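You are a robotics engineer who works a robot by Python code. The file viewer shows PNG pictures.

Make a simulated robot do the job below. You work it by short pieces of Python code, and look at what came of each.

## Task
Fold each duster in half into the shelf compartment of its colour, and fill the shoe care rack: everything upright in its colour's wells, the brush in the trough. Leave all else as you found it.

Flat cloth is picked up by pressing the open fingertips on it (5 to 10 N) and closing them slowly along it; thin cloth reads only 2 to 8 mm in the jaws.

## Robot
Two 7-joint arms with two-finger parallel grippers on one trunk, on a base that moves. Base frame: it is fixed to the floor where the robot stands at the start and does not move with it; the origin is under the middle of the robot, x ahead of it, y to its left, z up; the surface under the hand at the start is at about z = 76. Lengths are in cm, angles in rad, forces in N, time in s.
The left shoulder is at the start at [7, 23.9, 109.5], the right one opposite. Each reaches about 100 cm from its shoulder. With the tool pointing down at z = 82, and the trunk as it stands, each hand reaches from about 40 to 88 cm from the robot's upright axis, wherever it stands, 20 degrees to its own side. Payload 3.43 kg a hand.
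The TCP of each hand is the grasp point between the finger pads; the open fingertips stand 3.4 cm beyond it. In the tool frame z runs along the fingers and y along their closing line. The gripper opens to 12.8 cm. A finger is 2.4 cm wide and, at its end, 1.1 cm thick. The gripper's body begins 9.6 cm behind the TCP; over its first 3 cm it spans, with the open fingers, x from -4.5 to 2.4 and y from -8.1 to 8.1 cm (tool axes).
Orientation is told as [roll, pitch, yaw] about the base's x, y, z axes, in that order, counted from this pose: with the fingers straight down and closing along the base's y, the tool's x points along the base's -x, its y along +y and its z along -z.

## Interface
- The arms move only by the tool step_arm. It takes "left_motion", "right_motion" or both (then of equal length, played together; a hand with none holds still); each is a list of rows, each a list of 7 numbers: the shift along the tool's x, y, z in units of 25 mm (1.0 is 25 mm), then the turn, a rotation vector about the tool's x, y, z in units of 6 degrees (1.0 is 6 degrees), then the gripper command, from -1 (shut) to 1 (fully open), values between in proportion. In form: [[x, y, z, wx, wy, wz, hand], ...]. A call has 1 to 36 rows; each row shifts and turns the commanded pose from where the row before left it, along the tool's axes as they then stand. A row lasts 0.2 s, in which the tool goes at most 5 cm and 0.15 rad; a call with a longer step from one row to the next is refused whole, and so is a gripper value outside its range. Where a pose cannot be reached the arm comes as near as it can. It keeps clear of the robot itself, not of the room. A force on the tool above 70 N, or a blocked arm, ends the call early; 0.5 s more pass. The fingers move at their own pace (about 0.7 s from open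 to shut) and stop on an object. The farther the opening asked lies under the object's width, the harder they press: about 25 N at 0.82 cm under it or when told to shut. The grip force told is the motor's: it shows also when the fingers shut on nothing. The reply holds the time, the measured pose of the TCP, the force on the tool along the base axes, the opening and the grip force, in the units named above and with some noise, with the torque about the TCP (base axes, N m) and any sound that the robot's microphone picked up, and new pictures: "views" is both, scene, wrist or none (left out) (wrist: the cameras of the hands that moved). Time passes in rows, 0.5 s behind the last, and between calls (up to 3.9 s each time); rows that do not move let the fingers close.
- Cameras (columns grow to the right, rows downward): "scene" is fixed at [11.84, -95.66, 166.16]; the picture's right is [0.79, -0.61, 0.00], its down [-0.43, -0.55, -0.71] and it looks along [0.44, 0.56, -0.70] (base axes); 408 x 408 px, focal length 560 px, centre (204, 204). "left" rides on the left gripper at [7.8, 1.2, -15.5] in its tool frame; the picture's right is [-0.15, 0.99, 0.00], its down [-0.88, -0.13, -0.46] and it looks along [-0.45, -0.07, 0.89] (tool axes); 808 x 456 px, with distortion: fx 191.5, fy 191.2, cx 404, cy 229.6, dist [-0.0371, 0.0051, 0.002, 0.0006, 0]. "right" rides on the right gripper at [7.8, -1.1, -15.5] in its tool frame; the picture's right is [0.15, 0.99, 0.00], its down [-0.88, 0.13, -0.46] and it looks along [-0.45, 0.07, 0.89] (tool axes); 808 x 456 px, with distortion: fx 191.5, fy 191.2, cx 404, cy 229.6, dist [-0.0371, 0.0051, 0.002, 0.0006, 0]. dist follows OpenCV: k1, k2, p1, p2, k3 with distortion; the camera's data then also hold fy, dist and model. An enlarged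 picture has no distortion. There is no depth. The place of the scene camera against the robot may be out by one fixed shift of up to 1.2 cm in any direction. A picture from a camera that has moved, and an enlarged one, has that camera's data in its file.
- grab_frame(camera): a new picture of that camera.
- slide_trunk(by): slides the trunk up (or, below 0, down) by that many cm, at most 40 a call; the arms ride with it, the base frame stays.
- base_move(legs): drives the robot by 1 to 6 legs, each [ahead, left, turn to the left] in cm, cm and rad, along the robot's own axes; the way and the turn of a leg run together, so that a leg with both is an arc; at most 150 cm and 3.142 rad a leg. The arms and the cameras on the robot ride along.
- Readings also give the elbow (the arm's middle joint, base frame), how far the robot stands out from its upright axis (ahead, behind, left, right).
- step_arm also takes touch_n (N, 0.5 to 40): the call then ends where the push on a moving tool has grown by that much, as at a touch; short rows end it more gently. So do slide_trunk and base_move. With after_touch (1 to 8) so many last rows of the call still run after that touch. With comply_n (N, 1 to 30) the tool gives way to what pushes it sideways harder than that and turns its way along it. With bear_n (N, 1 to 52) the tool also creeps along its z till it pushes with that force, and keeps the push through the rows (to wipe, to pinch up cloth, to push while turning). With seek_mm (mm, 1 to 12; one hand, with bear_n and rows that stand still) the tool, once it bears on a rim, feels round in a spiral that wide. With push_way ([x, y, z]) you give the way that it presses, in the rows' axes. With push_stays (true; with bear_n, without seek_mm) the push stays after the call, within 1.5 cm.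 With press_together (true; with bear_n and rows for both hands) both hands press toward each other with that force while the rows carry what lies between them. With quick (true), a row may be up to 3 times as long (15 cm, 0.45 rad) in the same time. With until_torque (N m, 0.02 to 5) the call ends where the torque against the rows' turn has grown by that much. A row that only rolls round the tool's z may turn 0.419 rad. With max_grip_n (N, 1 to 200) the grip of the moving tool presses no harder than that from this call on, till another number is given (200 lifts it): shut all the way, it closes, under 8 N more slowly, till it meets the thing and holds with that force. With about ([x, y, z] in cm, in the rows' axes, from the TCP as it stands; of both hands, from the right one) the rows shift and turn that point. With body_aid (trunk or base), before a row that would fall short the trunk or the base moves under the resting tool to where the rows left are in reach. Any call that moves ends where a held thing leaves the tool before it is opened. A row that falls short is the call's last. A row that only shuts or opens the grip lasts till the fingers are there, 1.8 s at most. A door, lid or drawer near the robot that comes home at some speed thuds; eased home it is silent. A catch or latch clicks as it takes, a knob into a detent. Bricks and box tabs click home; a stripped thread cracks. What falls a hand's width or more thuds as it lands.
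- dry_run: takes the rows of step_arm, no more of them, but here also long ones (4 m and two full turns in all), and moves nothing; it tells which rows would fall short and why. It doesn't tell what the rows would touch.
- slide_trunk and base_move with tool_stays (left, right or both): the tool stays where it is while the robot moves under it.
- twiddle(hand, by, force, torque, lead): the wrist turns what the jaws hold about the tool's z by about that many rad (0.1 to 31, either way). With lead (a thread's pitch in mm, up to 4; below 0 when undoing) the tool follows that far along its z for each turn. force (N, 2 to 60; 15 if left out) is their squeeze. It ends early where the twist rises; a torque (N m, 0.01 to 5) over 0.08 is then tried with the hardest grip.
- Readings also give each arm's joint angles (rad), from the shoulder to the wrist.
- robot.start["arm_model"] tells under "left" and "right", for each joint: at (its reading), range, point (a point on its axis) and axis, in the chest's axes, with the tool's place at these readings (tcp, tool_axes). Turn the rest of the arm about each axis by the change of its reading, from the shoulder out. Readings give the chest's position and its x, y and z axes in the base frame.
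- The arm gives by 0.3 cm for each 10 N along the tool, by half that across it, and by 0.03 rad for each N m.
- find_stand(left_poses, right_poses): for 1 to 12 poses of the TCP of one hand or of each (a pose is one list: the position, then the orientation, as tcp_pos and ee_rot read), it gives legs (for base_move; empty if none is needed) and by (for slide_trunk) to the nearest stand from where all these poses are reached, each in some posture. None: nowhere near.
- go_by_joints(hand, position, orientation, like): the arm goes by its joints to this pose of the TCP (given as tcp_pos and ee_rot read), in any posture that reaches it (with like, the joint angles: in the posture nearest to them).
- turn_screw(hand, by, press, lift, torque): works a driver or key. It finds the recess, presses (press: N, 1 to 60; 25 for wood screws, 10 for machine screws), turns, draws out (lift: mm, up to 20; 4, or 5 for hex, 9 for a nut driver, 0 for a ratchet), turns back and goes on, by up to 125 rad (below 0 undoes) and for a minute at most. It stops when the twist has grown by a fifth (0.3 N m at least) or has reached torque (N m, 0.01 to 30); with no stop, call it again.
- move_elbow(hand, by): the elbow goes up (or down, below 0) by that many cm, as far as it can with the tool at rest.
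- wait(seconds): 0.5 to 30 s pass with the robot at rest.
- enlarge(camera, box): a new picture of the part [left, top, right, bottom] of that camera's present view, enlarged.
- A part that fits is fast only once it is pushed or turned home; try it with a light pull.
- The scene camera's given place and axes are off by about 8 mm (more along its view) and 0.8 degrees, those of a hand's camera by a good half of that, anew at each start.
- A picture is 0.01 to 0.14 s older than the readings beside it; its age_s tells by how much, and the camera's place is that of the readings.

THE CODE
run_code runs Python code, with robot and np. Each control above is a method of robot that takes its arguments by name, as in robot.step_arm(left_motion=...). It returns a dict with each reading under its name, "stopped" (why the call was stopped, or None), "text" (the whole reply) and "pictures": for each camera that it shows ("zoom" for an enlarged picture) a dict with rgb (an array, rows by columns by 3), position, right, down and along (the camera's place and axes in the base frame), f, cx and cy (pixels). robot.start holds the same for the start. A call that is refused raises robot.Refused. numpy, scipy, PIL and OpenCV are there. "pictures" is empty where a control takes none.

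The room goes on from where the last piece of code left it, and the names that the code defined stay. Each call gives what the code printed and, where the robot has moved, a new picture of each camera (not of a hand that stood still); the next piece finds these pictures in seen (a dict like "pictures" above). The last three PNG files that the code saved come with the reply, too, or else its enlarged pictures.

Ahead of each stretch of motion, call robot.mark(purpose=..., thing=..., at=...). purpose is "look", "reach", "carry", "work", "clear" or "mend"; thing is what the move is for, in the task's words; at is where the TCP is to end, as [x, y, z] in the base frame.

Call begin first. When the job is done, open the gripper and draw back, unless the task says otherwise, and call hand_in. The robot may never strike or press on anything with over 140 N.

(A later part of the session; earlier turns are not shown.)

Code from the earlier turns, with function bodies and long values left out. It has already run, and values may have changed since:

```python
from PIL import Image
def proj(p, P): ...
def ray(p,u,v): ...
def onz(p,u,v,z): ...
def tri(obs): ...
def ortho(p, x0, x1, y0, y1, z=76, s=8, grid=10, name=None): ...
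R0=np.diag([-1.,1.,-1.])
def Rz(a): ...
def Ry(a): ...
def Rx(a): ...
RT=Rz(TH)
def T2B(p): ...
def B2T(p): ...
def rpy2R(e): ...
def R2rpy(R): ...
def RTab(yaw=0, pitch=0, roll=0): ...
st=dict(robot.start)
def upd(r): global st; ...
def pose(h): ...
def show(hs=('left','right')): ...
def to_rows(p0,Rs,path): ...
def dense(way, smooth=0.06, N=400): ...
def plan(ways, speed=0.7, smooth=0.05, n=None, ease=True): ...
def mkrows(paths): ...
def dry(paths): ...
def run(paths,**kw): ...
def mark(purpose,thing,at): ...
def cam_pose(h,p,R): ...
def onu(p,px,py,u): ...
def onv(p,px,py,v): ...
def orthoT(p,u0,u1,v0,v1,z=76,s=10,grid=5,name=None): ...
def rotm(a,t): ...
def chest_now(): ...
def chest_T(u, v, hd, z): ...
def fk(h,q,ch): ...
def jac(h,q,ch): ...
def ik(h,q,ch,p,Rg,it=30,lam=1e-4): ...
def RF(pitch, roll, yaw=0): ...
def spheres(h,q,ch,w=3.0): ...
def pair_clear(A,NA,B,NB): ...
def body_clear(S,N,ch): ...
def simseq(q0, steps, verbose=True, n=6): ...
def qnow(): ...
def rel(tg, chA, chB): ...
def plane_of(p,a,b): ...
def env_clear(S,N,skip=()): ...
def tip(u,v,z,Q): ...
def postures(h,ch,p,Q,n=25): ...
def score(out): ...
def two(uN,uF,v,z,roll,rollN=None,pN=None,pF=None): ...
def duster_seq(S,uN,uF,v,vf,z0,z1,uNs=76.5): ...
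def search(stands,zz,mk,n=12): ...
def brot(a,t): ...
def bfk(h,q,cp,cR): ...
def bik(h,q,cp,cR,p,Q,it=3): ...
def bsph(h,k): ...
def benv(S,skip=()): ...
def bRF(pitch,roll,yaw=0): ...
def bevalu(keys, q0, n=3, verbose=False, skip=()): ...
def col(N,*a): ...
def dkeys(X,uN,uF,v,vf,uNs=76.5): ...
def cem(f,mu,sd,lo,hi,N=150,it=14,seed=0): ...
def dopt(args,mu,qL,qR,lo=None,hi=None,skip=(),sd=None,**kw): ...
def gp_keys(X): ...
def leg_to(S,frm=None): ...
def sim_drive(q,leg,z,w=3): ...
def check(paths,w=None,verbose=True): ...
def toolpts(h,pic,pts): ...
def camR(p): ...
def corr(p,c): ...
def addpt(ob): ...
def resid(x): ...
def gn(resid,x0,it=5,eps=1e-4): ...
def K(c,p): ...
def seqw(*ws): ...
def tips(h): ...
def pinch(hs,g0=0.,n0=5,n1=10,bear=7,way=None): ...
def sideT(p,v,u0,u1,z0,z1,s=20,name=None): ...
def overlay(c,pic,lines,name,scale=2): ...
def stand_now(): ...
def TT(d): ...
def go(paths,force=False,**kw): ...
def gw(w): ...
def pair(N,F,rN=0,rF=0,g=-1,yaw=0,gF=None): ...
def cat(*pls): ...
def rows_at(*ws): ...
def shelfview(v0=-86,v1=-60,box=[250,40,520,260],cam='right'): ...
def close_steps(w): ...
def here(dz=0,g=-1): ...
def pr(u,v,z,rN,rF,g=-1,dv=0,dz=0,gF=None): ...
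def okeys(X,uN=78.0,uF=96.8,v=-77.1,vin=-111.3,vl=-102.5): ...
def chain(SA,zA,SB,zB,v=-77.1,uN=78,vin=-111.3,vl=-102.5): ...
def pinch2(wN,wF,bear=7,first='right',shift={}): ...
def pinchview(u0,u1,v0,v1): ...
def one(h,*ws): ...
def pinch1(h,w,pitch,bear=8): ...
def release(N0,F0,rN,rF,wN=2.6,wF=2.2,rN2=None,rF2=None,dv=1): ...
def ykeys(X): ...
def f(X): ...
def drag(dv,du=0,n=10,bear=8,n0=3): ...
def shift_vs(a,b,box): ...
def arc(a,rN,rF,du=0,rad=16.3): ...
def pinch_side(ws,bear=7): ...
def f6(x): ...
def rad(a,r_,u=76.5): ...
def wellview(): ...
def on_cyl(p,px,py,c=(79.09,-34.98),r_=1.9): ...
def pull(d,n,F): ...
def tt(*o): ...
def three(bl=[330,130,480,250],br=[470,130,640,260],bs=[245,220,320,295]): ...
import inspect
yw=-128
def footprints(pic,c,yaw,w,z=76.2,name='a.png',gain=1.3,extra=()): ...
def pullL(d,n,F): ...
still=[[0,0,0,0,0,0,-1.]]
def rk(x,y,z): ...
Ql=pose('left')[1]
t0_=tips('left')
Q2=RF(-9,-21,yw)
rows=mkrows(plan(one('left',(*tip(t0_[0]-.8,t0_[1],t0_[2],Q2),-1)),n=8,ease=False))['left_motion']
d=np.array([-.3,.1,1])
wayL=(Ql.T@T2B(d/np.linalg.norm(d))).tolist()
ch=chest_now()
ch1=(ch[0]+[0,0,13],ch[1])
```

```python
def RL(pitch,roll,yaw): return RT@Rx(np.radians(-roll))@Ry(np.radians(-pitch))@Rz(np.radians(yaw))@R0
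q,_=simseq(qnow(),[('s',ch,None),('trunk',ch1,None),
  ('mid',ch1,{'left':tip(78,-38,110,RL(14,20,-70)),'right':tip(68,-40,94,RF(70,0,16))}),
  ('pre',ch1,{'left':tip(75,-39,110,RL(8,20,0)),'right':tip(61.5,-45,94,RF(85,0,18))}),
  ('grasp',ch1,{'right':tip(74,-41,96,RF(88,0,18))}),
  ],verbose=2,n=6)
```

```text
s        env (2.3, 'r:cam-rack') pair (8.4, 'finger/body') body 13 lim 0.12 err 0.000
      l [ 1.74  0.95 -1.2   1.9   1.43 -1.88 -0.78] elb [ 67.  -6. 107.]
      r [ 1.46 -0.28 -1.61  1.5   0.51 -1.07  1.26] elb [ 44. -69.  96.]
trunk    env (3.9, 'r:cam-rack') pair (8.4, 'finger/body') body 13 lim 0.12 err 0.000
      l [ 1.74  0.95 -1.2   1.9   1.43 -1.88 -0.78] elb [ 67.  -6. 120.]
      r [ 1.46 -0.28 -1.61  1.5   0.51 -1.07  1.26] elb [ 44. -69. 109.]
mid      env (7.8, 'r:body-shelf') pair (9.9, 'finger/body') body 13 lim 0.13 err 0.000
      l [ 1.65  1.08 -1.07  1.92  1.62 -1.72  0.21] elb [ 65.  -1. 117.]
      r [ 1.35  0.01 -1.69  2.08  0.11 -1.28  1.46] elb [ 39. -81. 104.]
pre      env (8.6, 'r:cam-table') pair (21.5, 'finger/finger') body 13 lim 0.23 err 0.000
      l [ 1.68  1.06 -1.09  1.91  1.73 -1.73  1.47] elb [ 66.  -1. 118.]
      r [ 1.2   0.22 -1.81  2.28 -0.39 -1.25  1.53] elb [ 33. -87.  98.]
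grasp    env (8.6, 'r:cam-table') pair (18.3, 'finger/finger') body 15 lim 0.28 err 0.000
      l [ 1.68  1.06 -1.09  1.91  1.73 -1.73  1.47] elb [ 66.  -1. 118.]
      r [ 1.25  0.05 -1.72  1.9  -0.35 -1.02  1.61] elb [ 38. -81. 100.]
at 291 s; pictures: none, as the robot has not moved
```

```python
mark('mend','yellow duster',tip(75,-39,110,RL(8,20,0))[0])
upd(robot.slide_trunk(by=13)); show()
W=[{'left':(*tip(78,-38,110.3,RL(14,20,-70)),-1),'right':(*tip(67,-40,94,RF(72,0,16)),gw(3))},
   {'left':(*tip(75,-39,110,RL(8,20,0)),-1),'right':(*tip(61.5,-45,94,RF(85,0,18)),gw(6))}]
go(plan(seqw(*W),speed=.7))
upd(robot.wait(seconds=1))
Z=three(bl=[304,140,504,290],br=[280,110,530,400],bs=[215,140,365,290])
```

```text
t 293.4 stopped: None base [2.5, -38.25, -0.723] chest z 113.51
  left T [ 79.8  -38.72 112.63] rpy [  22.     8.8 -124.5] F [-0.2  0.7 -0.1] w 0.25 gf 24.4 elb [ 67.  -6. 119.] q [ 1.75  0.95 -1.2   1.91  1.43 -1.88 -0.77]
  right T [ 78.53 -34.2   94.08] rpy [ -0.1 -56.1  14. ] F [-0.5  0.6  0.1] w 0.0 gf 19.5 elb [ 44. -69. 109.] q [ 1.46 -0.28 -1.62  1.48  0.56 -1.08  1.24]
rows 25 env (7.9, 'body-shelf', 'right', 0) pair (9.6, 'body/wrist', 0) lim 0.12 err 0.0002 {'l': [66.0, -1.0, 118.0], 'r': [34.0, -87.0, 98.0]}
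t 301.1 stopped: None base [2.5, -38.26, -0.723] chest z 113.62
  left T [ 74.48 -37.97 113.53] rpy [-20.6  -7.7   2.8] F [-0.9 -0.7  0.1] w 0.22 gf 25.3 elb [ 65.  -0. 120.] q [ 1.79  1.09 -1.22  1.94  1.77 -1.67  1.48]
  right T [ 58.16 -45.98  94.37] rpy [  2.8 -85.   15.3] F [-0.1  0.9 -0.1] w 6.0 gf 0.1 elb [ 33. -87.  98.] q [ 1.2   0.21 -1.81  2.3  -0.39 -1.28  1.53]
  tips {'l': [74.96, -39.15, 110.38], 'r': [61.38, -44.93, 94.07]}
at 302 s; pictures: scene, right, left, a.png, b.png, c.png
```

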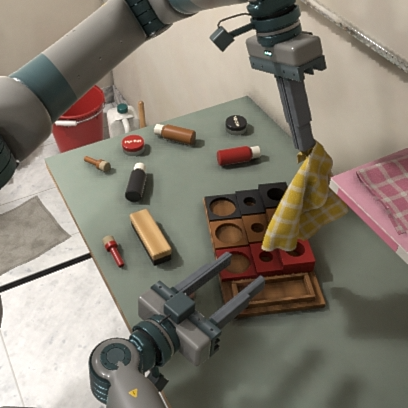

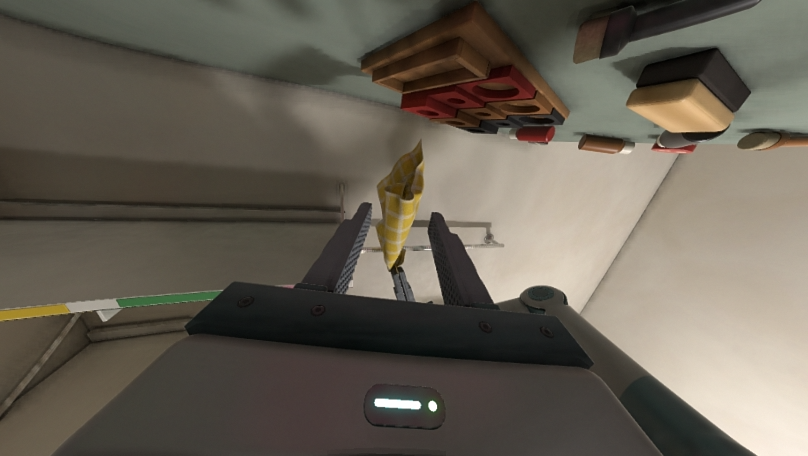

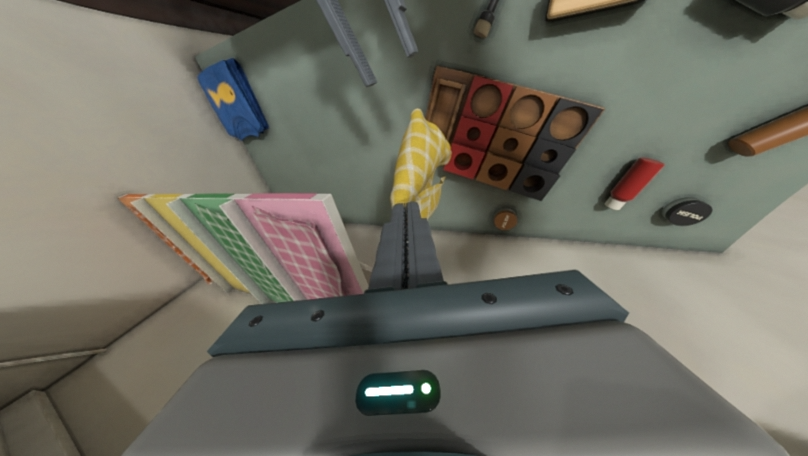

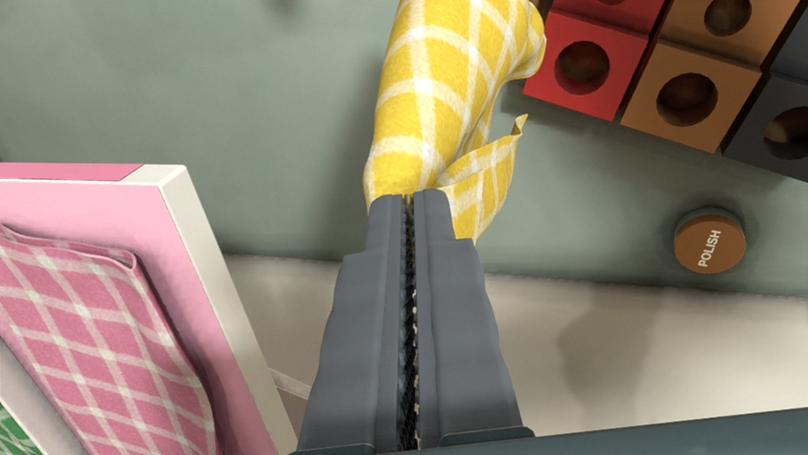

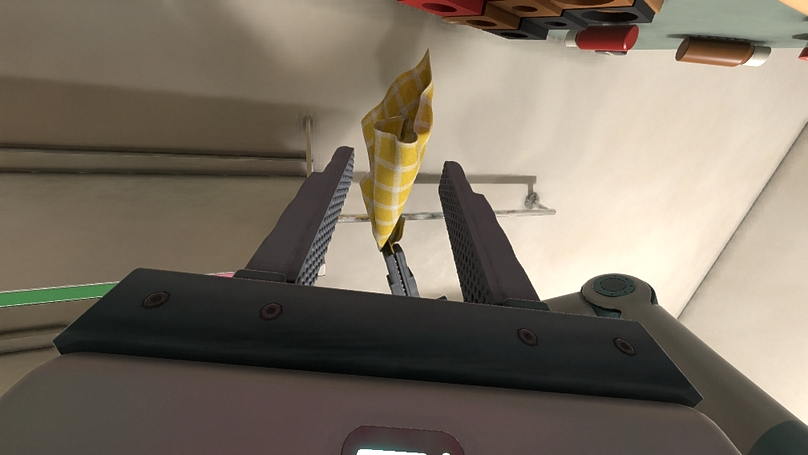

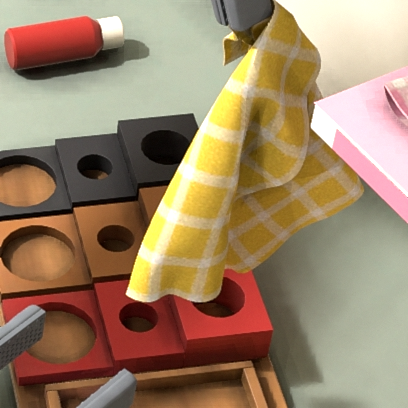

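```python
def three2(bl,br,bs,gain=1.3,sc=1.5):
    o=[robot.enlarge(camera=c,box=b_)['pictures']['zoom'] for c,b_ in(('left',bl),('right',br),('scene',bs))]
    for im,nm in zip(o,('a.png','b.png','c.png')):
        a=Image.fromarray(np.clip(im['rgb'].astype(float)*gain,0,255).astype(np.uint8)); s=2.5 if a.width<500 else 2; a.resize((int(a.width*s),int(a.height*s)),Image.LANCZOS).save(nm)
    return [K(c,p) for c,p in zip(('left','right','scene'),o)]
ZL,ZR,ZS=three2([350,100,490,220],[330,130,470,280],[250,140,360,260])
```

```text
at 302 s; pictures: a.png, b.png, c.png
```

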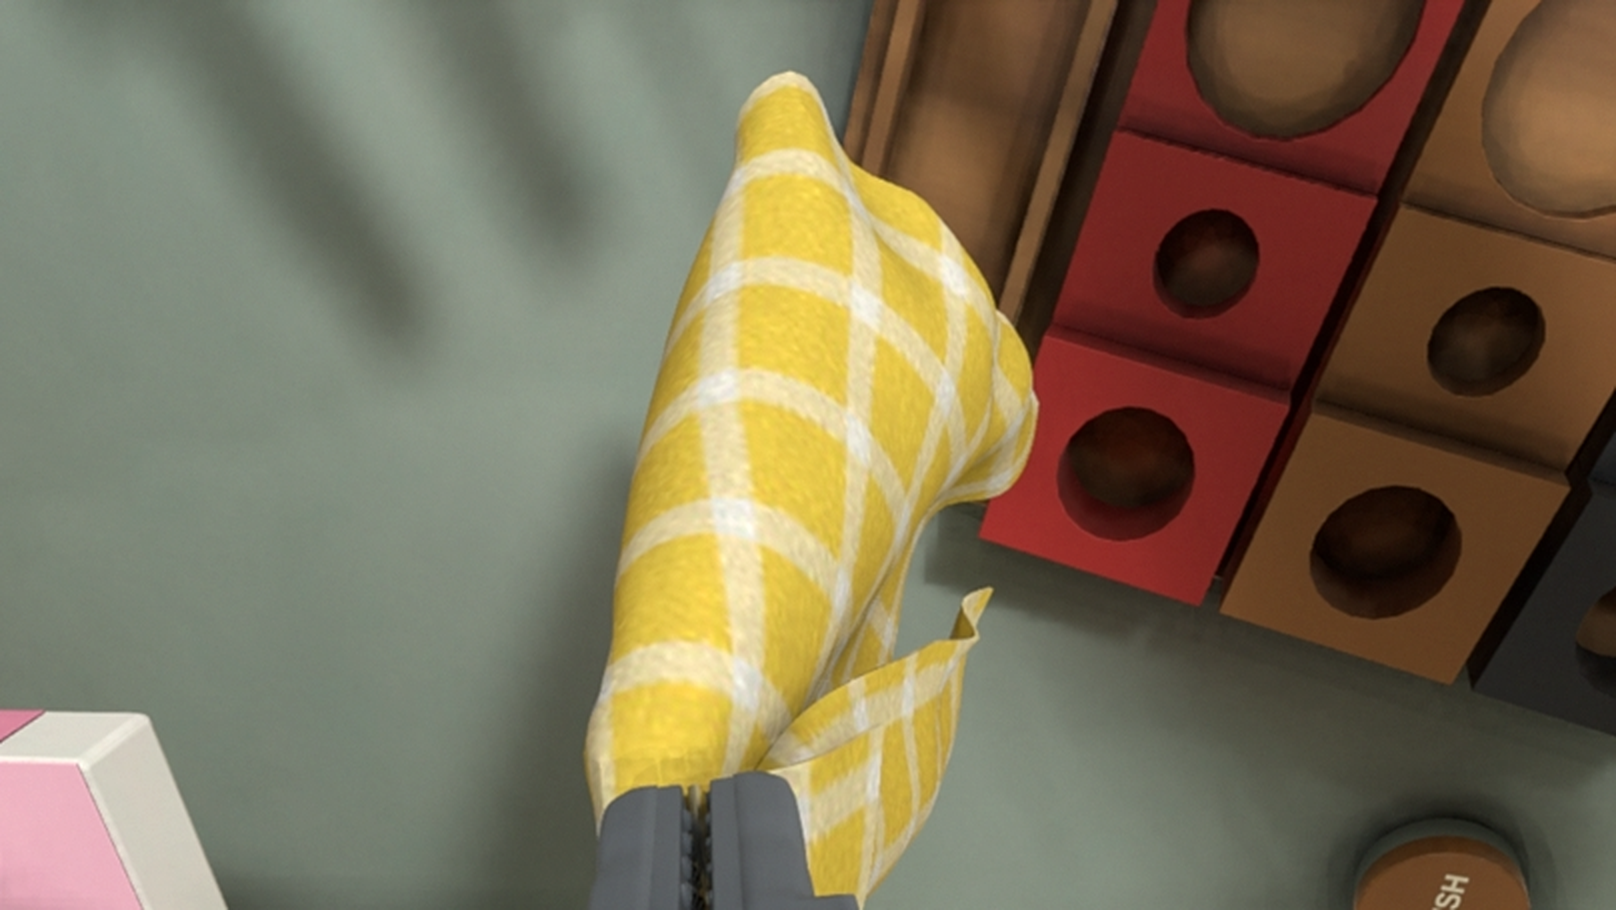

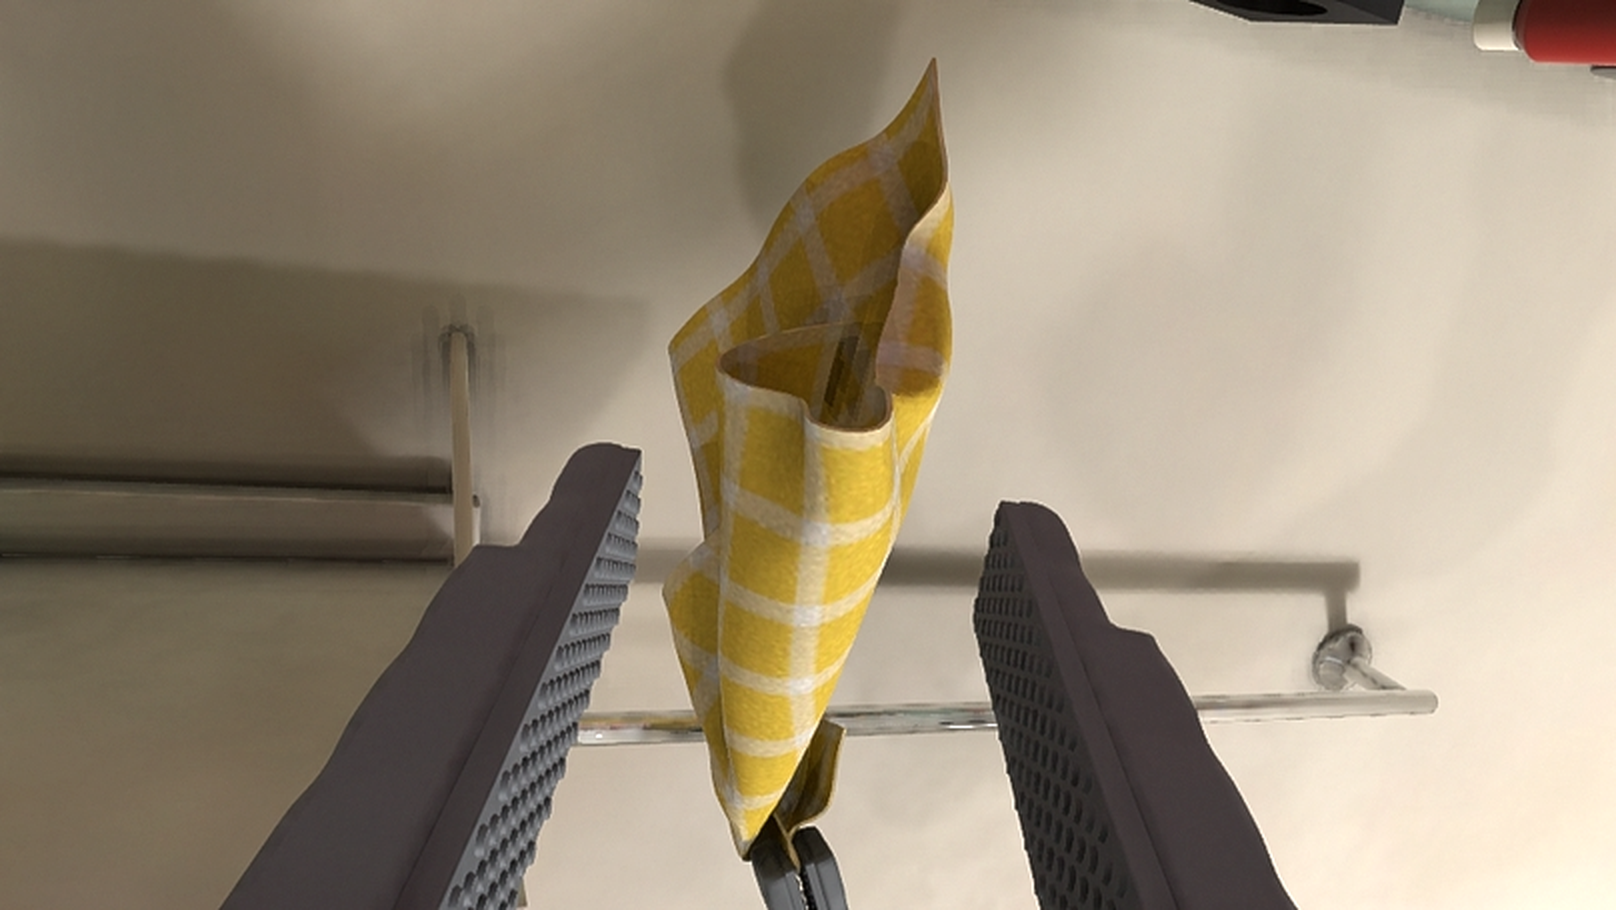

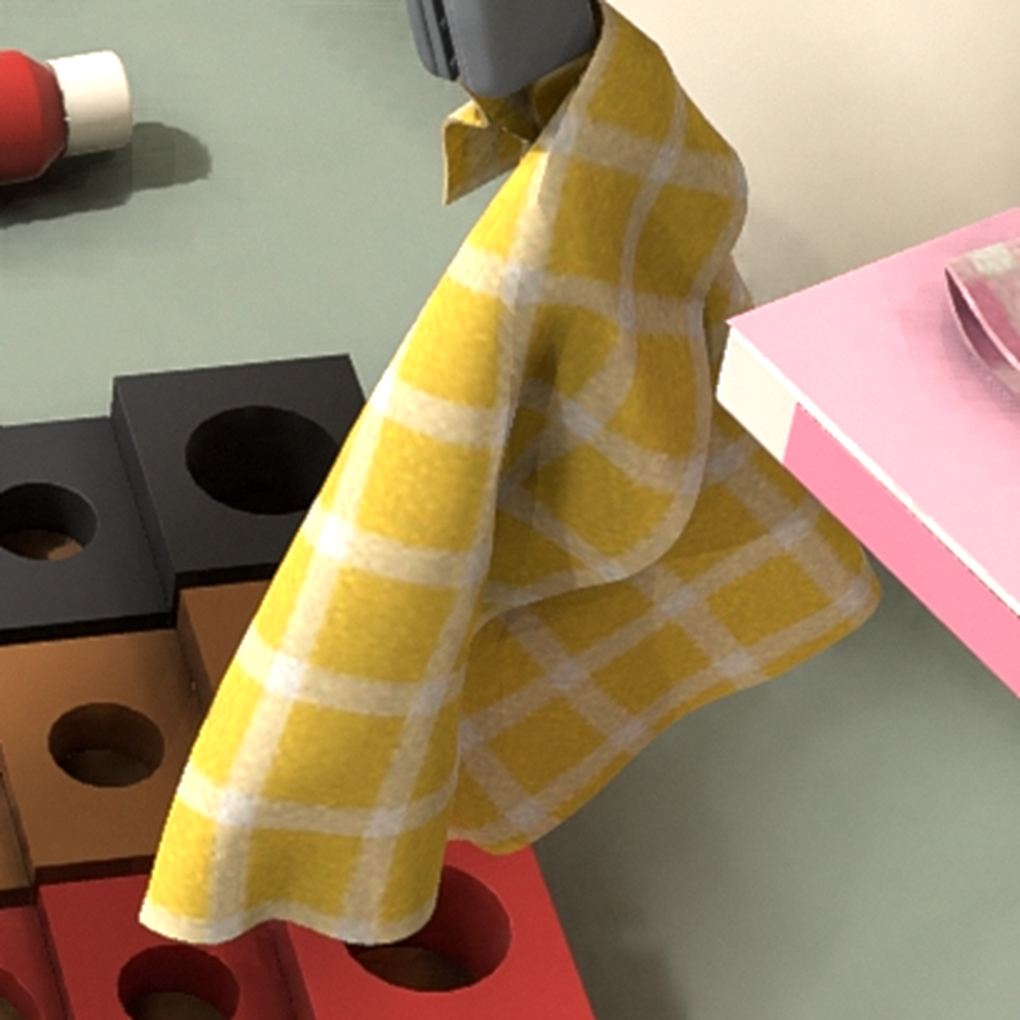

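```python
def L_(x,y): return (ZL,x/2-.25,y/2-.25)
def R_(x,y): return (ZR,x/2-.25,y/2-.25)
def S_(x,y): return (ZS,x/2.5-.3,y/2.5-.3)
print('bottom tip',tt(R_(935,58),S_(510,853)),tt(R_(935,58),L_(1037,402)))
print('far-right',tt(R_(670,347),S_(880,595)))
print('front fold',tt(R_(850,430),S_(142,918),L_(790,72)))
print('flap',tt(R_(843,728),S_(445,203),L_(992,588)))
def epi(pic,px,py,other,zs):
    return [(z,(np.array(proj(other,onz(pic,px,py,z))).ravel()[:2]*(2.5 if other is ZS else 2)).round(0).tolist(),B2T(onz(pic,px,py,z)).round(1).tolist()) for z in zs]
o,d=ray(ZR,935/2,58/2) if len(ray(ZR,1,1))==2 else (None,None)
for u_ in(70,72,74,76,78,80):
    P=onu(ZR,935/2,58/2,u_); print(P, )
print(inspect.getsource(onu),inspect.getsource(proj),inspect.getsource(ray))
```

```text
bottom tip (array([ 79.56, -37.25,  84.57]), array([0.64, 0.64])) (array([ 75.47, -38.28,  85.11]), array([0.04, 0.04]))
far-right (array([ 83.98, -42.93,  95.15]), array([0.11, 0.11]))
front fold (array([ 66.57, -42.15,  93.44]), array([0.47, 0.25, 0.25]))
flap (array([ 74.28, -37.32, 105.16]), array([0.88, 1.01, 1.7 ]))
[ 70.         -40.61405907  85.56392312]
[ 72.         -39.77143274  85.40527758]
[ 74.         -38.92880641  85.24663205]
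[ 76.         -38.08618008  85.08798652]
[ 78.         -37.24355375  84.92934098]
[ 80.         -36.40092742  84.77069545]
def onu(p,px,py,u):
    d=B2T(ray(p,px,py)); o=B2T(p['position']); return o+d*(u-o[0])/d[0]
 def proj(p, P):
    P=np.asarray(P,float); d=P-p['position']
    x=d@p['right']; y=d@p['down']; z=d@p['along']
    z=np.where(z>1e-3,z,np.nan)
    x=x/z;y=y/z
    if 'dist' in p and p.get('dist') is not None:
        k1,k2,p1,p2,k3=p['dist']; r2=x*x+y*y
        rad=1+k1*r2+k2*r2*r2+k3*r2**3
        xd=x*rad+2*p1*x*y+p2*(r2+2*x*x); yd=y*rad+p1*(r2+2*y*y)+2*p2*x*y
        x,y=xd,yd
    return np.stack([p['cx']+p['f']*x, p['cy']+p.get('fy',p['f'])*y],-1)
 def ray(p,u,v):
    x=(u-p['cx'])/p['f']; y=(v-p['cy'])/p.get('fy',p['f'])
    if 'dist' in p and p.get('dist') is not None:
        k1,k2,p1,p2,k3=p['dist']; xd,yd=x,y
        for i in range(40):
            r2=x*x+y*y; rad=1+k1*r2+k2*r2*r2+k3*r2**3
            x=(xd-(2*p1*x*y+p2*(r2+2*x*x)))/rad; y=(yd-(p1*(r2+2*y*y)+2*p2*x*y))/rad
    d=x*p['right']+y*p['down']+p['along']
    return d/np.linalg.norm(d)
at 302 s; pictures: none, as the robot has not moved
```

```python
print('tip in scene',proj(ZS,T2B([75.47,-38.28,85.11]))*2.5)
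# right hem: intersect scene rays with the right camera's silhouette polyline
def match(poly,picA,sA,pts,picB,sB):
    poly=np.array(poly,float); dense_=np.vstack([np.linspace(poly[i],poly[i+1],30) for i in range(len(poly)-1)])
    for x,y in pts:
        res=[(tri([(picB,x/sB,y/sB),(picA,a/sA,b/sA)]),a,b) for a,b in dense_]
        e=np.array([r[0][1][0] for r in res]); idx=[i for i in range(len(e)) if e[i]<.12 and e[i]<=e[max(0,i-8):i+9].min()]
        print((x,y),[(B2T(res[i][0][0]).round(1).tolist(),round(e[i],2),int(res[i][1]),int(res[i][2])) for i in idx])
hem=[(935,58),(912,100),(885,135),(830,160),(790,200),(755,262),(705,305),(670,347)]
match(hem,ZR,2,[(455,838),(510,853),(560,820),(640,750),(700,705),(790,665),(880,595)],ZS,2.5)
nh=[(935,58),(941,120),(946,185),(910,232),(895,290),(878,350),(878,385),(892,405),(880,428),(820,425),(800,400),(740,385),(718,365),(760,340),(830,322)]
match(nh,ZR,2,[(1037,402),(1030,370),(1000,310),(930,205),(860,168),(790,72)],ZL,2)
```

```text
tip in scene [367.43022493 911.24449957]
(455, 838) [([78.6, -37.1, 84.8], np.float64(0.11), 935, 58), ([78.6, -37.1, 84.9], np.float64(0.11), 934, 59), ([78.6, -37.2, 84.9], np.float64(0.11), 933, 60), ([78.5, -37.2, 85.0], np.float64(0.11), 932, 62), ([78.5, -37.2, 85.0], np.float64(0.11), 931, 63), ([78.5, -37.2, 85.1], np.float64(0.11), 931, 65), ([78.5, -37.3, 85.1], np.float64(0.11), 930, 66), ([78.4, -37.3, 85.2], np.float64(0.11), 929, 68), ([78.4, -37.3, 85.2], np.float64(0.11), 928, 69), ([78.4, -37.4, 85.2], np.float64(0.11), 927, 71), ([78.3, -37.4, 85.3], np.float64(0.11), 927, 72), ([78.3, -37.4, 85.3], np.float64(0.11), 926, 73), ([78.3, -37.4, 85.4], np.float64(0.11), 925, 75), ([78.3, -37.5, 85.4], np.float64(0.11), 924, 76), ([78.2, -37.5, 85.5], np.float64(0.11), 923, 78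), ([78.2, -37.5, 85.5], np.float64(0.11), 923, 79), ([78.2, -37.6, 85.5], np.float64(0.11), 922, 81), ([78.2, -37.6, 85.6], np.float64(0.11), 921, 82), ([78.1, -37.6, 85.6], np.float64(0.11), 920, 84), ([78.1, -37.7, 85.7], np.float64(0.11), 919, 85), ([77.1, -38.8, 87.2], np.float64(0.01), 883, 135), ([77.1, -38.9, 87.3], np.float64(0.01), 881, 136)]
(510, 853) [([77.2, -40.6, 88.4], np.float64(0.0), 820, 169), ([77.2, -40.6, 88.5], np.float64(0.0), 818, 171)]
(560, 820) [([78.3, -40.7, 89.1], np.float64(0.0), 801, 188), ([78.3, -40.8, 89.1], np.float64(0.0), 799, 190), ([77.8, -41.3, 89.9], np.float64(0.05), 781, 214), ([77.8, -41.4, 89.9], np.float64(0.05), 780, 217), ([77.7, -41.4, 90.0], np.float64(0.05), 779, 219), ([77.7, -41.5, 90.0], np.float64(0.05), 777, 221), ([77.7, -41.5, 90.1], np.float64(0.05), 776, 223), ([77.6, -41.5, 90.2], np.float64(0.05), 775, 225), ([77.6, -41.6, 90.2], np.float64(0.05), 774, 227), ([77.5, -41.6, 90.3], np.float64(0.05), 773, 229), ([77.5, -41.7, 90.3], np.float64(0.05), 771, 232), ([77.5, -41.7, 90.4], np.float64(0.05), 770, 234), ([77.4, -41.7, 90.5], np.float64(0.05), 769, 236), ([77.4, -41.8, 90.5], np.float64(0.05), 768, 238), ([77.3, -41.8, 90.6], np.float64(0.05), 767, 240), ([77.3, -41.9, 90.6], np.float64(0.05), 765, 242), ([77.3, -41.9, 90.7], np.float64(0.05), 764, 244), ([77.2, -41.9, 90.8], np.float64(0.05), 763, 247), ([77.2, -42.0, 90.8], np.float64(0.05), 762, 249), ([77.1, -42.0, 90.9], np.float64(0.05), 761, 251), ([77.1, -42.1, 90.9], np.float64(0.05), 759, 253), ([77.1, -42.1, 91.0], np.float64(0.05), 758, 255), ([77.0, -42.1, 91.1], np.float64(0.05), 757, 257), ([77.0, -42.2, 91.1], np.float64(0.05), 756, 259), ([77.0, -42.2, 91.2], np.float64(0.05), 755, 262), ([77.0, -42.2, 91.2], np.float64(0.05), 755, 262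)]
(640, 750) [([80.9, -40.1, 89.3], np.float64(0.0), 795, 194), ([80.4, -40.6, 90.0], np.float64(0.03), 781, 214), ([80.4, -40.6, 90.1], np.float64(0.03), 780, 217), ([80.4, -40.6, 90.1], np.float64(0.03), 779, 219), ([80.3, -40.7, 90.2], np.float64(0.03), 777, 221), ([80.3, -40.7, 90.3], np.float64(0.03), 776, 223), ([80.2, -40.8, 90.3], np.float64(0.03), 775, 225), ([80.2, -40.8, 90.4], np.float64(0.03), 774, 227), ([80.1, -40.9, 90.5], np.float64(0.03), 773, 229), ([80.1, -40.9, 90.5], np.float64(0.03), 771, 232), ([80.0, -41.0, 90.6], np.float64(0.03), 770, 234), ([80.0, -41.0, 90.7], np.float64(0.03), 769, 236), ([80.0, -41.0, 90.7], np.float64(0.03), 768, 238), ([79.9, -41.1, 90.8], np.float64(0.03), 767, 240), ([79.9, -41.1, 90.9], np.float64(0.03), 765, 242), ([79.8, -41.2, 90.9], np.float64(0.03), 764, 244), ([79.8, -41.2, 91.0], np.float64(0.03), 763, 247), ([79.7, -41.3, 91.1], np.float64(0.03), 762, 249), ([79.7, -41.3, 91.1], np.float64(0.03), 761, 251), ([79.6, -41.4, 91.2], np.float64(0.03), 759, 253), ([79.6, -41.4, 91.2], np.float64(0.03), 758, 255), ([79.6, -41.4, 91.3], np.float64(0.03), 757, 257), ([79.5, -41.5, 91.4], np.float64(0.03), 756, 259), ([79.5, -41.5, 91.4], np.float64(0.03), 755, 262), ([79.5, -41.5, 91.4], np.float64(0.03), 755, 262)]
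(700, 705) [([82.7, -39.7, 89.6], np.float64(0.05), 790, 200), ([82.7, -39.7, 89.6], np.float64(0.05), 790, 200), ([82.6, -39.8, 89.7], np.float64(0.05), 788, 202), ([82.6, -39.8, 89.7], np.float64(0.05), 787, 204), ([82.5, -39.9, 89.8], np.float64(0.05), 786, 206), ([82.5, -39.9, 89.9], np.float64(0.05), 785, 208), ([82.4, -40.0, 90.0], np.float64(0.05), 783, 210), ([82.4, -40.0, 90.0], np.float64(0.05), 782, 212), ([82.3, -40.1, 90.1], np.float64(0.05), 781, 214), ([82.3, -40.1, 90.2], np.float64(0.05), 780, 217), ([82.2, -40.2, 90.2], np.float64(0.05), 779, 219), ([82.2, -40.2, 90.3], np.float64(0.05), 777, 221), ([82.1, -40.2, 90.4], np.float64(0.05), 776, 223), ([82.1, -40.3, 90.4], np.float64(0.05), 775, 225), ([82.1, -40.3, 90.5], np.float64(0.05), 774, 227), ([82.0, -40.4, 90.6], np.float64(0.05), 773, 229), ([82.0, -40.4, 90.6], np.float64(0.05), 771, 232), ([81.9, -40.5, 90.7], np.float64(0.05), 770, 234), ([81.9, -40.5, 90.8], np.float64(0.05), 769, 236), ([81.8, -40.6, 90.9], np.float64(0.05), 768, 238), ([81.8, -40.6, 90.9], np.float64(0.05), 767, 240), ([81.7, -40.7, 91.0], np.float64(0.05), 765, 242), ([81.7, -40.7, 91.1], np.float64(0.05), 764, 244), ([81.6, -40.8, 91.1], np.float64(0.05), 763, 247), ([81.1, -41.3, 91.8], np.float64(0.0), 748, 267)]
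(790, 665) [([82.4, -42.3, 93.4], np.float64(0.0), 703, 306), ([82.4, -42.4, 93.4], np.float64(0.0), 702, 307)]
(880, 595) [([84.6, -42.3, 94.4], np.float64(0.0), 688, 325), ([84.5, -42.3, 94.5], np.float64(0.0), 686, 326)]
(1037, 402) [([75.2, -38.1, 86.3], np.float64(0.0), 939, 107), ([75.1, -38.1, 86.4], np.float64(0.0), 939, 109), ([75.1, -38.0, 86.4], np.float64(0.0), 940, 111), ([75.1, -38.0, 86.5], np.float64(0.0), 940, 113), ([75.1, -38.0, 86.5], np.float64(0.0), 940, 115), ([75.1, -38.0, 86.6], np.float64(0.0), 940, 117), ([75.1, -38.0, 86.6], np.float64(0.0), 941, 120), ([75.1, -38.0, 86.6], np.float64(0.0), 941, 120), ([75.0, -38.0, 86.7], np.float64(0.0), 941, 122), ([74.9, -37.9, 87.2], np.float64(0.01), 942, 142), ([74.9, -37.9, 87.3], np.float64(0.01), 942, 144), ([74.9, -37.9, 87.3], np.float64(0.01), 943, 146), ([74.7, -37.8, 87.8], np.float64(0.02), 944, 167), ([74.7, -37.8, 87.9], np.float64(0.02), 944, 169), ([74.6, -37.8, 88.3], np.float64(0.01), 944, 186), ([74.6, -37.8, 88.4], np.float64(0.01), 943, 188)]
(1030, 370) [([74.3, -38.3, 86.6], np.float64(0.08), 940, 117), ([74.3, -38.3, 86.7], np.float64(0.08), 941, 120), ([74.2, -38.2, 87.1], np.float64(0.07), 942, 137), ([74.2, -38.2, 87.1], np.float64(0.07), 942, 140), ([74.0, -38.1, 87.6], np.float64(0.06), 944, 160), ([74.0, -38.1, 87.7], np.float64(0.06), 944, 162), ([73.9, -38.0, 88.2], np.float64(0.05), 945, 182), ([73.9, -38.0, 88.2], np.float64(0.05), 946, 185), ([73.9, -38.0, 88.2], np.float64(0.05), 946, 185)]
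(1000, 310) [([72.7, -39.0, 86.8], np.float64(0.05), 941, 122), ([72.7, -38.9, 86.8], np.float64(0.05), 941, 124), ([72.7, -38.9, 86.9], np.float64(0.05), 941, 126), ([72.7, -38.9, 86.9], np.float64(0.05), 941, 128), ([72.6, -38.8, 87.4], np.float64(0.04), 943, 149), ([72.6, -38.8, 87.4], np.float64(0.04), 943, 151), ([72.6, -38.8, 87.5], np.float64(0.04), 943, 153), ([72.5, -38.7, 88.0], np.float64(0.03), 945, 173), ([72.5, -38.7, 88.0], np.float64(0.03), 945, 176), ([72.5, -38.7, 88.1], np.float64(0.03), 945, 178), ([72.4, -38.7, 88.1], np.float64(0.03), 945, 180), ([72.4, -38.7, 88.2], np.float64(0.03), 945, 182), ([72.4, -38.7, 88.2], np.float64(0.03), 946, 185), ([72.4, -38.7, 88.2], np.float64(0.03), 946, 185)]
(930, 205) [([69.9, -40.2, 88.7], np.float64(0.0), 931, 204)]
(860, 168) [([68.7, -41.3, 90.8], np.float64(0.0), 892, 300)]
(790, 72) [([66.5, -42.2, 92.3], np.float64(0.03), 878, 381), ([66.5, -42.2, 92.3], np.float64(0.03), 878, 382), ([66.5, -42.2, 92.3], np.float64(0.03), 878, 383), ([66.5, -42.2, 92.3], np.float64(0.03), 878, 385), ([66.5, -42.2, 92.3], np.float64(0.03), 878, 385), ([66.5, -42.2, 92.3], np.float64(0.03), 878, 385), ([66.5, -42.0, 93.2], np.float64(0.0), 880, 426), ([66.5, -42.0, 93.2], np.float64(0.0), 880, 427)]
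at 302 s; pictures: none, as the robot has not moved
```

```python
ch=chest_now(); ch2=(ch[0]+[0,0,10],ch[1]); ZRo=ZR; Lo=tips('left')
q,_=simseq(qnow(),[('s',ch,None),('trunk',ch2,{'right':pose('right')}),
  ('pre',ch2,{'right':tip(70,-40.5,94.8,RF(100,0,18))}),
  ('grasp',ch2,{'right':tip(78.5,-37.7,96.5,RF(103,0,18))}),
  ('r1',ch2,{'right':tip(66,-48,103,RF(65,0,25)),'left':tip(68,-38,116,RL(8,25,-15))}),
  ('r2',ch2,{'right':tip(60,-62,113,RL(15,-15,70)),'left':tip(62,-42,111,RL(8,35,-45))}),
  ('pre2',ch2,{'left':tip(60,-48,91,RF(80,0,-90))}),
  ('g2',ch2,{'left':tip(60,-58,91,RF(85,0,-90))}),
  ('curt',ch2,{'left':tip(66,-56,103,RL(25,15,-90)),'right':tip(66,-77,103,RL(25,-15,90))}),
  ('lay',ch2,{'left':tip(48,-56,78,RL(45,15,-90)),'right':tip(48,-77,78,RL(45,-15,90))}),
  ],verbose=2,n=8)
```

```text
s        env (8.9, 'r:cam-table') pair (26.5, 'upper/body') body 12 lim 0.21 err 0.000
      l [ 1.79  1.09 -1.22  1.94  1.78 -1.67  1.48] elb [ 65.  -0. 119.]
      r [ 1.2   0.21 -1.81  2.3  -0.39 -1.28  1.53] elb [ 34. -87.  98.]
trunk    env (8.7, 'r:cam-table') pair (27.2, 'upper/body') body 12 lim 0.23 err 0.000
      l [ 1.79  1.09 -1.22  1.94  1.78 -1.67  1.48] elb [ 65.  -0. 129.]
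      r [ 1.04  0.24 -1.92  2.13 -0.63 -1.15  1.63] elb [ 30. -86. 101.]
pre      env (4.1, 'r:cam-table') pair (31.3, 'finger/finger') body 12 lim 0.34 err 0.000
      l [ 1.79  1.09 -1.22  1.94  1.78 -1.67  1.48] elb [ 65.  -0. 129.]
      r [ 0.96  0.07 -1.86  1.72 -1.   -1.01  1.9 ] elb [ 32. -79.  98.]
grasp    env (0.5, 'r:cam-rack') pair (28.0, 'finger/finger') body 10 lim 0.31 err 0.000
      l [ 1.79  1.09 -1.22  1.94  1.78 -1.67  1.48] elb [ 65.  -0. 129.]
      r [ 0.99 -0.09 -1.81  1.42 -1.06 -0.91  2.07] elb [ 36. -73. 100.]
r1       env (4.2, 'r:cam-rack') pair (18.4, 'finger/finger') body 12 lim 0.29 err 0.000
      l [ 1.71  1.23 -1.19  2.22  1.77 -1.51  1.36] elb [ 63.   4. 127.]
      r [ 1.58  0.25 -1.87  2.17  0.2  -0.92  1.56] elb [ 35. -90. 123.]
r2       env (11.7, 'r:body-shelf') pair (16.4, 'finger/finger') body 7 lim 0.00 err 0.000
      l [ 1.56  1.28 -1.21  2.47  1.59 -1.23  1.04] elb [ 62.   6. 124.]
      r [ 2.54  0.02 -2.55  1.82 -0.1   0.57  1.94] elb [ 26. -74. 158.]
pre2     env (2.6, 'l:cam-rack') pair (20.4, 'finger/finger') body 7 lim 0.00 err 0.012
      l [ 0.25  1.21 -0.9   2.16 -0.01  0.17  0.88] elb [ 53.  10. 107.]
      r [ 2.54  0.02 -2.55  1.82 -0.1   0.57  1.94] elb [ 26. -74. 158.]
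g2       env (1.2, 'l:cam-rack') pair (26.5, 'finger/finger') body 7 lim 0.01 err 0.000
      l [ 0.43  0.97 -1.03  2.06 -0.06  0.07  0.89] elb [ 56.   2. 100.]
      r [ 2.54  0.02 -2.55  1.82 -0.1   0.57  1.94] elb [ 26. -74. 158.]
curt     env (3.9, 'l:body-shelf') pair (17.8, 'body/body') body 8 lim 0.00 err 0.000
      l [ 1.83  0.62 -1.79  2.25  1.19 -1.45  0.7 ] elb [ 70. -20. 132.]
      r [ 2.21  0.28 -2.56  1.68 -0.55  0.4   1.64] elb [ 28. -88. 146.]
lay      env (5.4, 'r:upper-rwall') pair (16.5, 'body/body') body 5 lim 0.00 err 0.035
      l [ 1.29 -0.06 -2.3   2.21  0.61 -2.    1.57] elb [ 60. -46. 110.]
      r [ 1.23  0.94 -1.93  2.14 -2.86  0.58  3.  ] elb [   8. -103.  113.]
at 302 s; pictures: none, as the robot has not moved
```

```python
q,_=simseq(qnow(),[('s',ch,None),('trunk',ch2,{'right':pose('right')}),
  ('pre',ch2,{'right':tip(70,-40.5,95.3,RF(94,0,16))}),
  ('grasp',ch2,{'right':tip(78.5,-37.7,96.5,RF(97,0,16))}),
  ('r1',ch2,{'right':tip(67,-48,103,RF(72,0,10)),'left':tip(69,-38,116,RL(8,25,-15))}),
  ('r2',ch2,{'right':tip(63,-64,114,RL(60,8,35)),'left':tip(64,-43,111,RL(25,30,-30))}),
  ('pre2',ch2,{'left':tip(56,-49,92,RF(78,0,-55))}),
  ('g2',ch2,{'left':tip(62,-58,91,RF(80,0,-55))}),
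  ('curt',ch2,{'left':tip(69,-56,103,RL(55,25,-45)),'right':tip(69,-77,103,RL(55,8,50))}),
  ('lay',ch2,{'left':tip(48,-56,79,RL(45,25,-45)),'right':tip(48,-77,79,RL(45,8,50))}),
  ],verbose=2,n=8)
```

```text
s        env (8.9, 'r:cam-table') pair (26.5, 'upper/body') body 12 lim 0.21 err 0.000
      l [ 1.79  1.09 -1.22  1.94  1.78 -1.67  1.48] elb [ 65.  -0. 119.]
      r [ 1.2   0.21 -1.81  2.3  -0.39 -1.28  1.53] elb [ 34. -87.  98.]
trunk    env (8.7, 'r:cam-table') pair (27.2, 'upper/body') body 12 lim 0.23 err 0.000
      l [ 1.79  1.09 -1.22  1.94  1.78 -1.67  1.48] elb [ 65.  -0. 129.]
      r [ 1.04  0.24 -1.92  2.13 -0.63 -1.15  1.63] elb [ 30. -86. 101.]
pre      env (6.6, 'r:cam-table') pair (30.2, 'finger/finger') body 12 lim 0.34 err 0.000
      l [ 1.79  1.09 -1.22  1.94  1.78 -1.67  1.48] elb [ 65.  -0. 129.]
      r [ 1.    0.06 -1.85  1.81 -0.79 -1.07  1.76] elb [ 34. -79. 100.]
grasp    env (2.7, 'r:cam-rack') pair (27.0, 'finger/body') body 11 lim 0.31 err 0.000
      l [ 1.79  1.09 -1.22  1.94  1.78 -1.67  1.48] elb [ 65.  -0. 129.]
      r [ 1.03 -0.09 -1.8   1.5  -0.84 -0.93  1.9 ] elb [ 37. -74. 101.]
r1       env (5.6, 'r:cam-rack') pair (18.3, 'finger/finger') body 12 lim 0.32 err 0.000
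      l [ 1.7   1.22 -1.19  2.19  1.77 -1.51  1.33] elb [ 63.   4. 127.]
      r [ 1.3   0.16 -1.7   2.19  0.01 -1.34  1.48] elb [ 36. -86. 112.]
r2       env (14.9, 'r:upper-rwall') pair (14.0, 'body/body') body 17 lim 0.00 err 0.027
      l [ 1.45  1.06 -1.05  2.51  1.27 -1.59  1.52] elb [ 66.  -2. 122.]
      r [ 1.86  0.4  -1.76  2.34  0.63 -1.33  0.94] elb [ 29. -93. 135.]
pre2     env (2.5, 'l:upper-table') pair (11.6, 'body/body') body 7 lim 0.00 err 0.091
      l [-0.41  0.38 -0.23  2.51  0.14 -0.64  0.11] elb [24. -1. 86.]
      r [ 1.86  0.4  -1.76  2.34  0.63 -1.33  0.94] elb [ 29. -93. 135.]
g2       env (7.3, 'l:cam-table') pair (19.7, 'body/body') body 8 lim 0.02 err 0.000
      l [-0.15  0.26 -0.33  2.33  0.12 -0.69  0.09] elb [ 30. -10.  82.]
      r [ 1.86  0.4  -1.76  2.34  0.63 -1.33  0.94] elb [ 29. -93. 135.]
curt     env (4.7, 'l:upper-table') pair (8.2, 'body/body') body -1 lim 0.05 err 0.000
      l [ 0.39 -0.2  -0.39  2.38 -0.62 -1.85 -0.08] elb [ 39. -38.  86.]
      r [ 1.78  0.54 -1.99  2.04  0.51 -0.91  0.54] elb [ 25. -98. 130.]
lay      env (5.7, 'l:upper-table') pair (9.2, 'body/body') body -6 lim 0.09 err 0.000
      l [-0.29 -0.07 -0.75  2.28 -0.83 -1.39  0.41] elb [ 16. -20.  82.]
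      r [ 1.33  0.75 -2.19  2.28 -0.02 -1.11  0.68] elb [  16. -101.  114.]
at 302 s; pictures: none, as the robot has not moved
```

```python
mark('mend','yellow duster',tip(78.5,-37.7,96.5,RF(97,0,16))[0])
upd(robot.slide_trunk(by=10,tool_stays='right')); show(); print(tips('left').round(2),tips('right').round(2))
ZL,ZR,ZS=three2([350,100,490,220],[335,165,475,315],[250,90,370,240])
```

```text
t 304.5 stopped: None base [2.5, -38.26, -0.723] chest z 123.36
  left T [ 74.4  -37.94 123.42] rpy [-20.5  -7.6   2.8] F [-0.1 -0.3 -0.3] w 0.22 gf 25.5 elb [ 64.  -1. 130.] q [ 1.81  1.09 -1.23  1.94  1.78 -1.66  1.47]
  right T [ 58.18 -45.98  94.34] rpy [  2.8 -85.   15.3] F [ 0.6 -0.1 -0.4] w 6.0 gf 0.1 elb [ 30. -86. 101.] q [ 1.05  0.23 -1.92  2.14 -0.62 -1.16  1.63]
[ 74.88 -39.11 120.26] [ 61.4  -44.92  94.04]
at 305 s; pictures: scene, left, a.png, b.png, c.png
```

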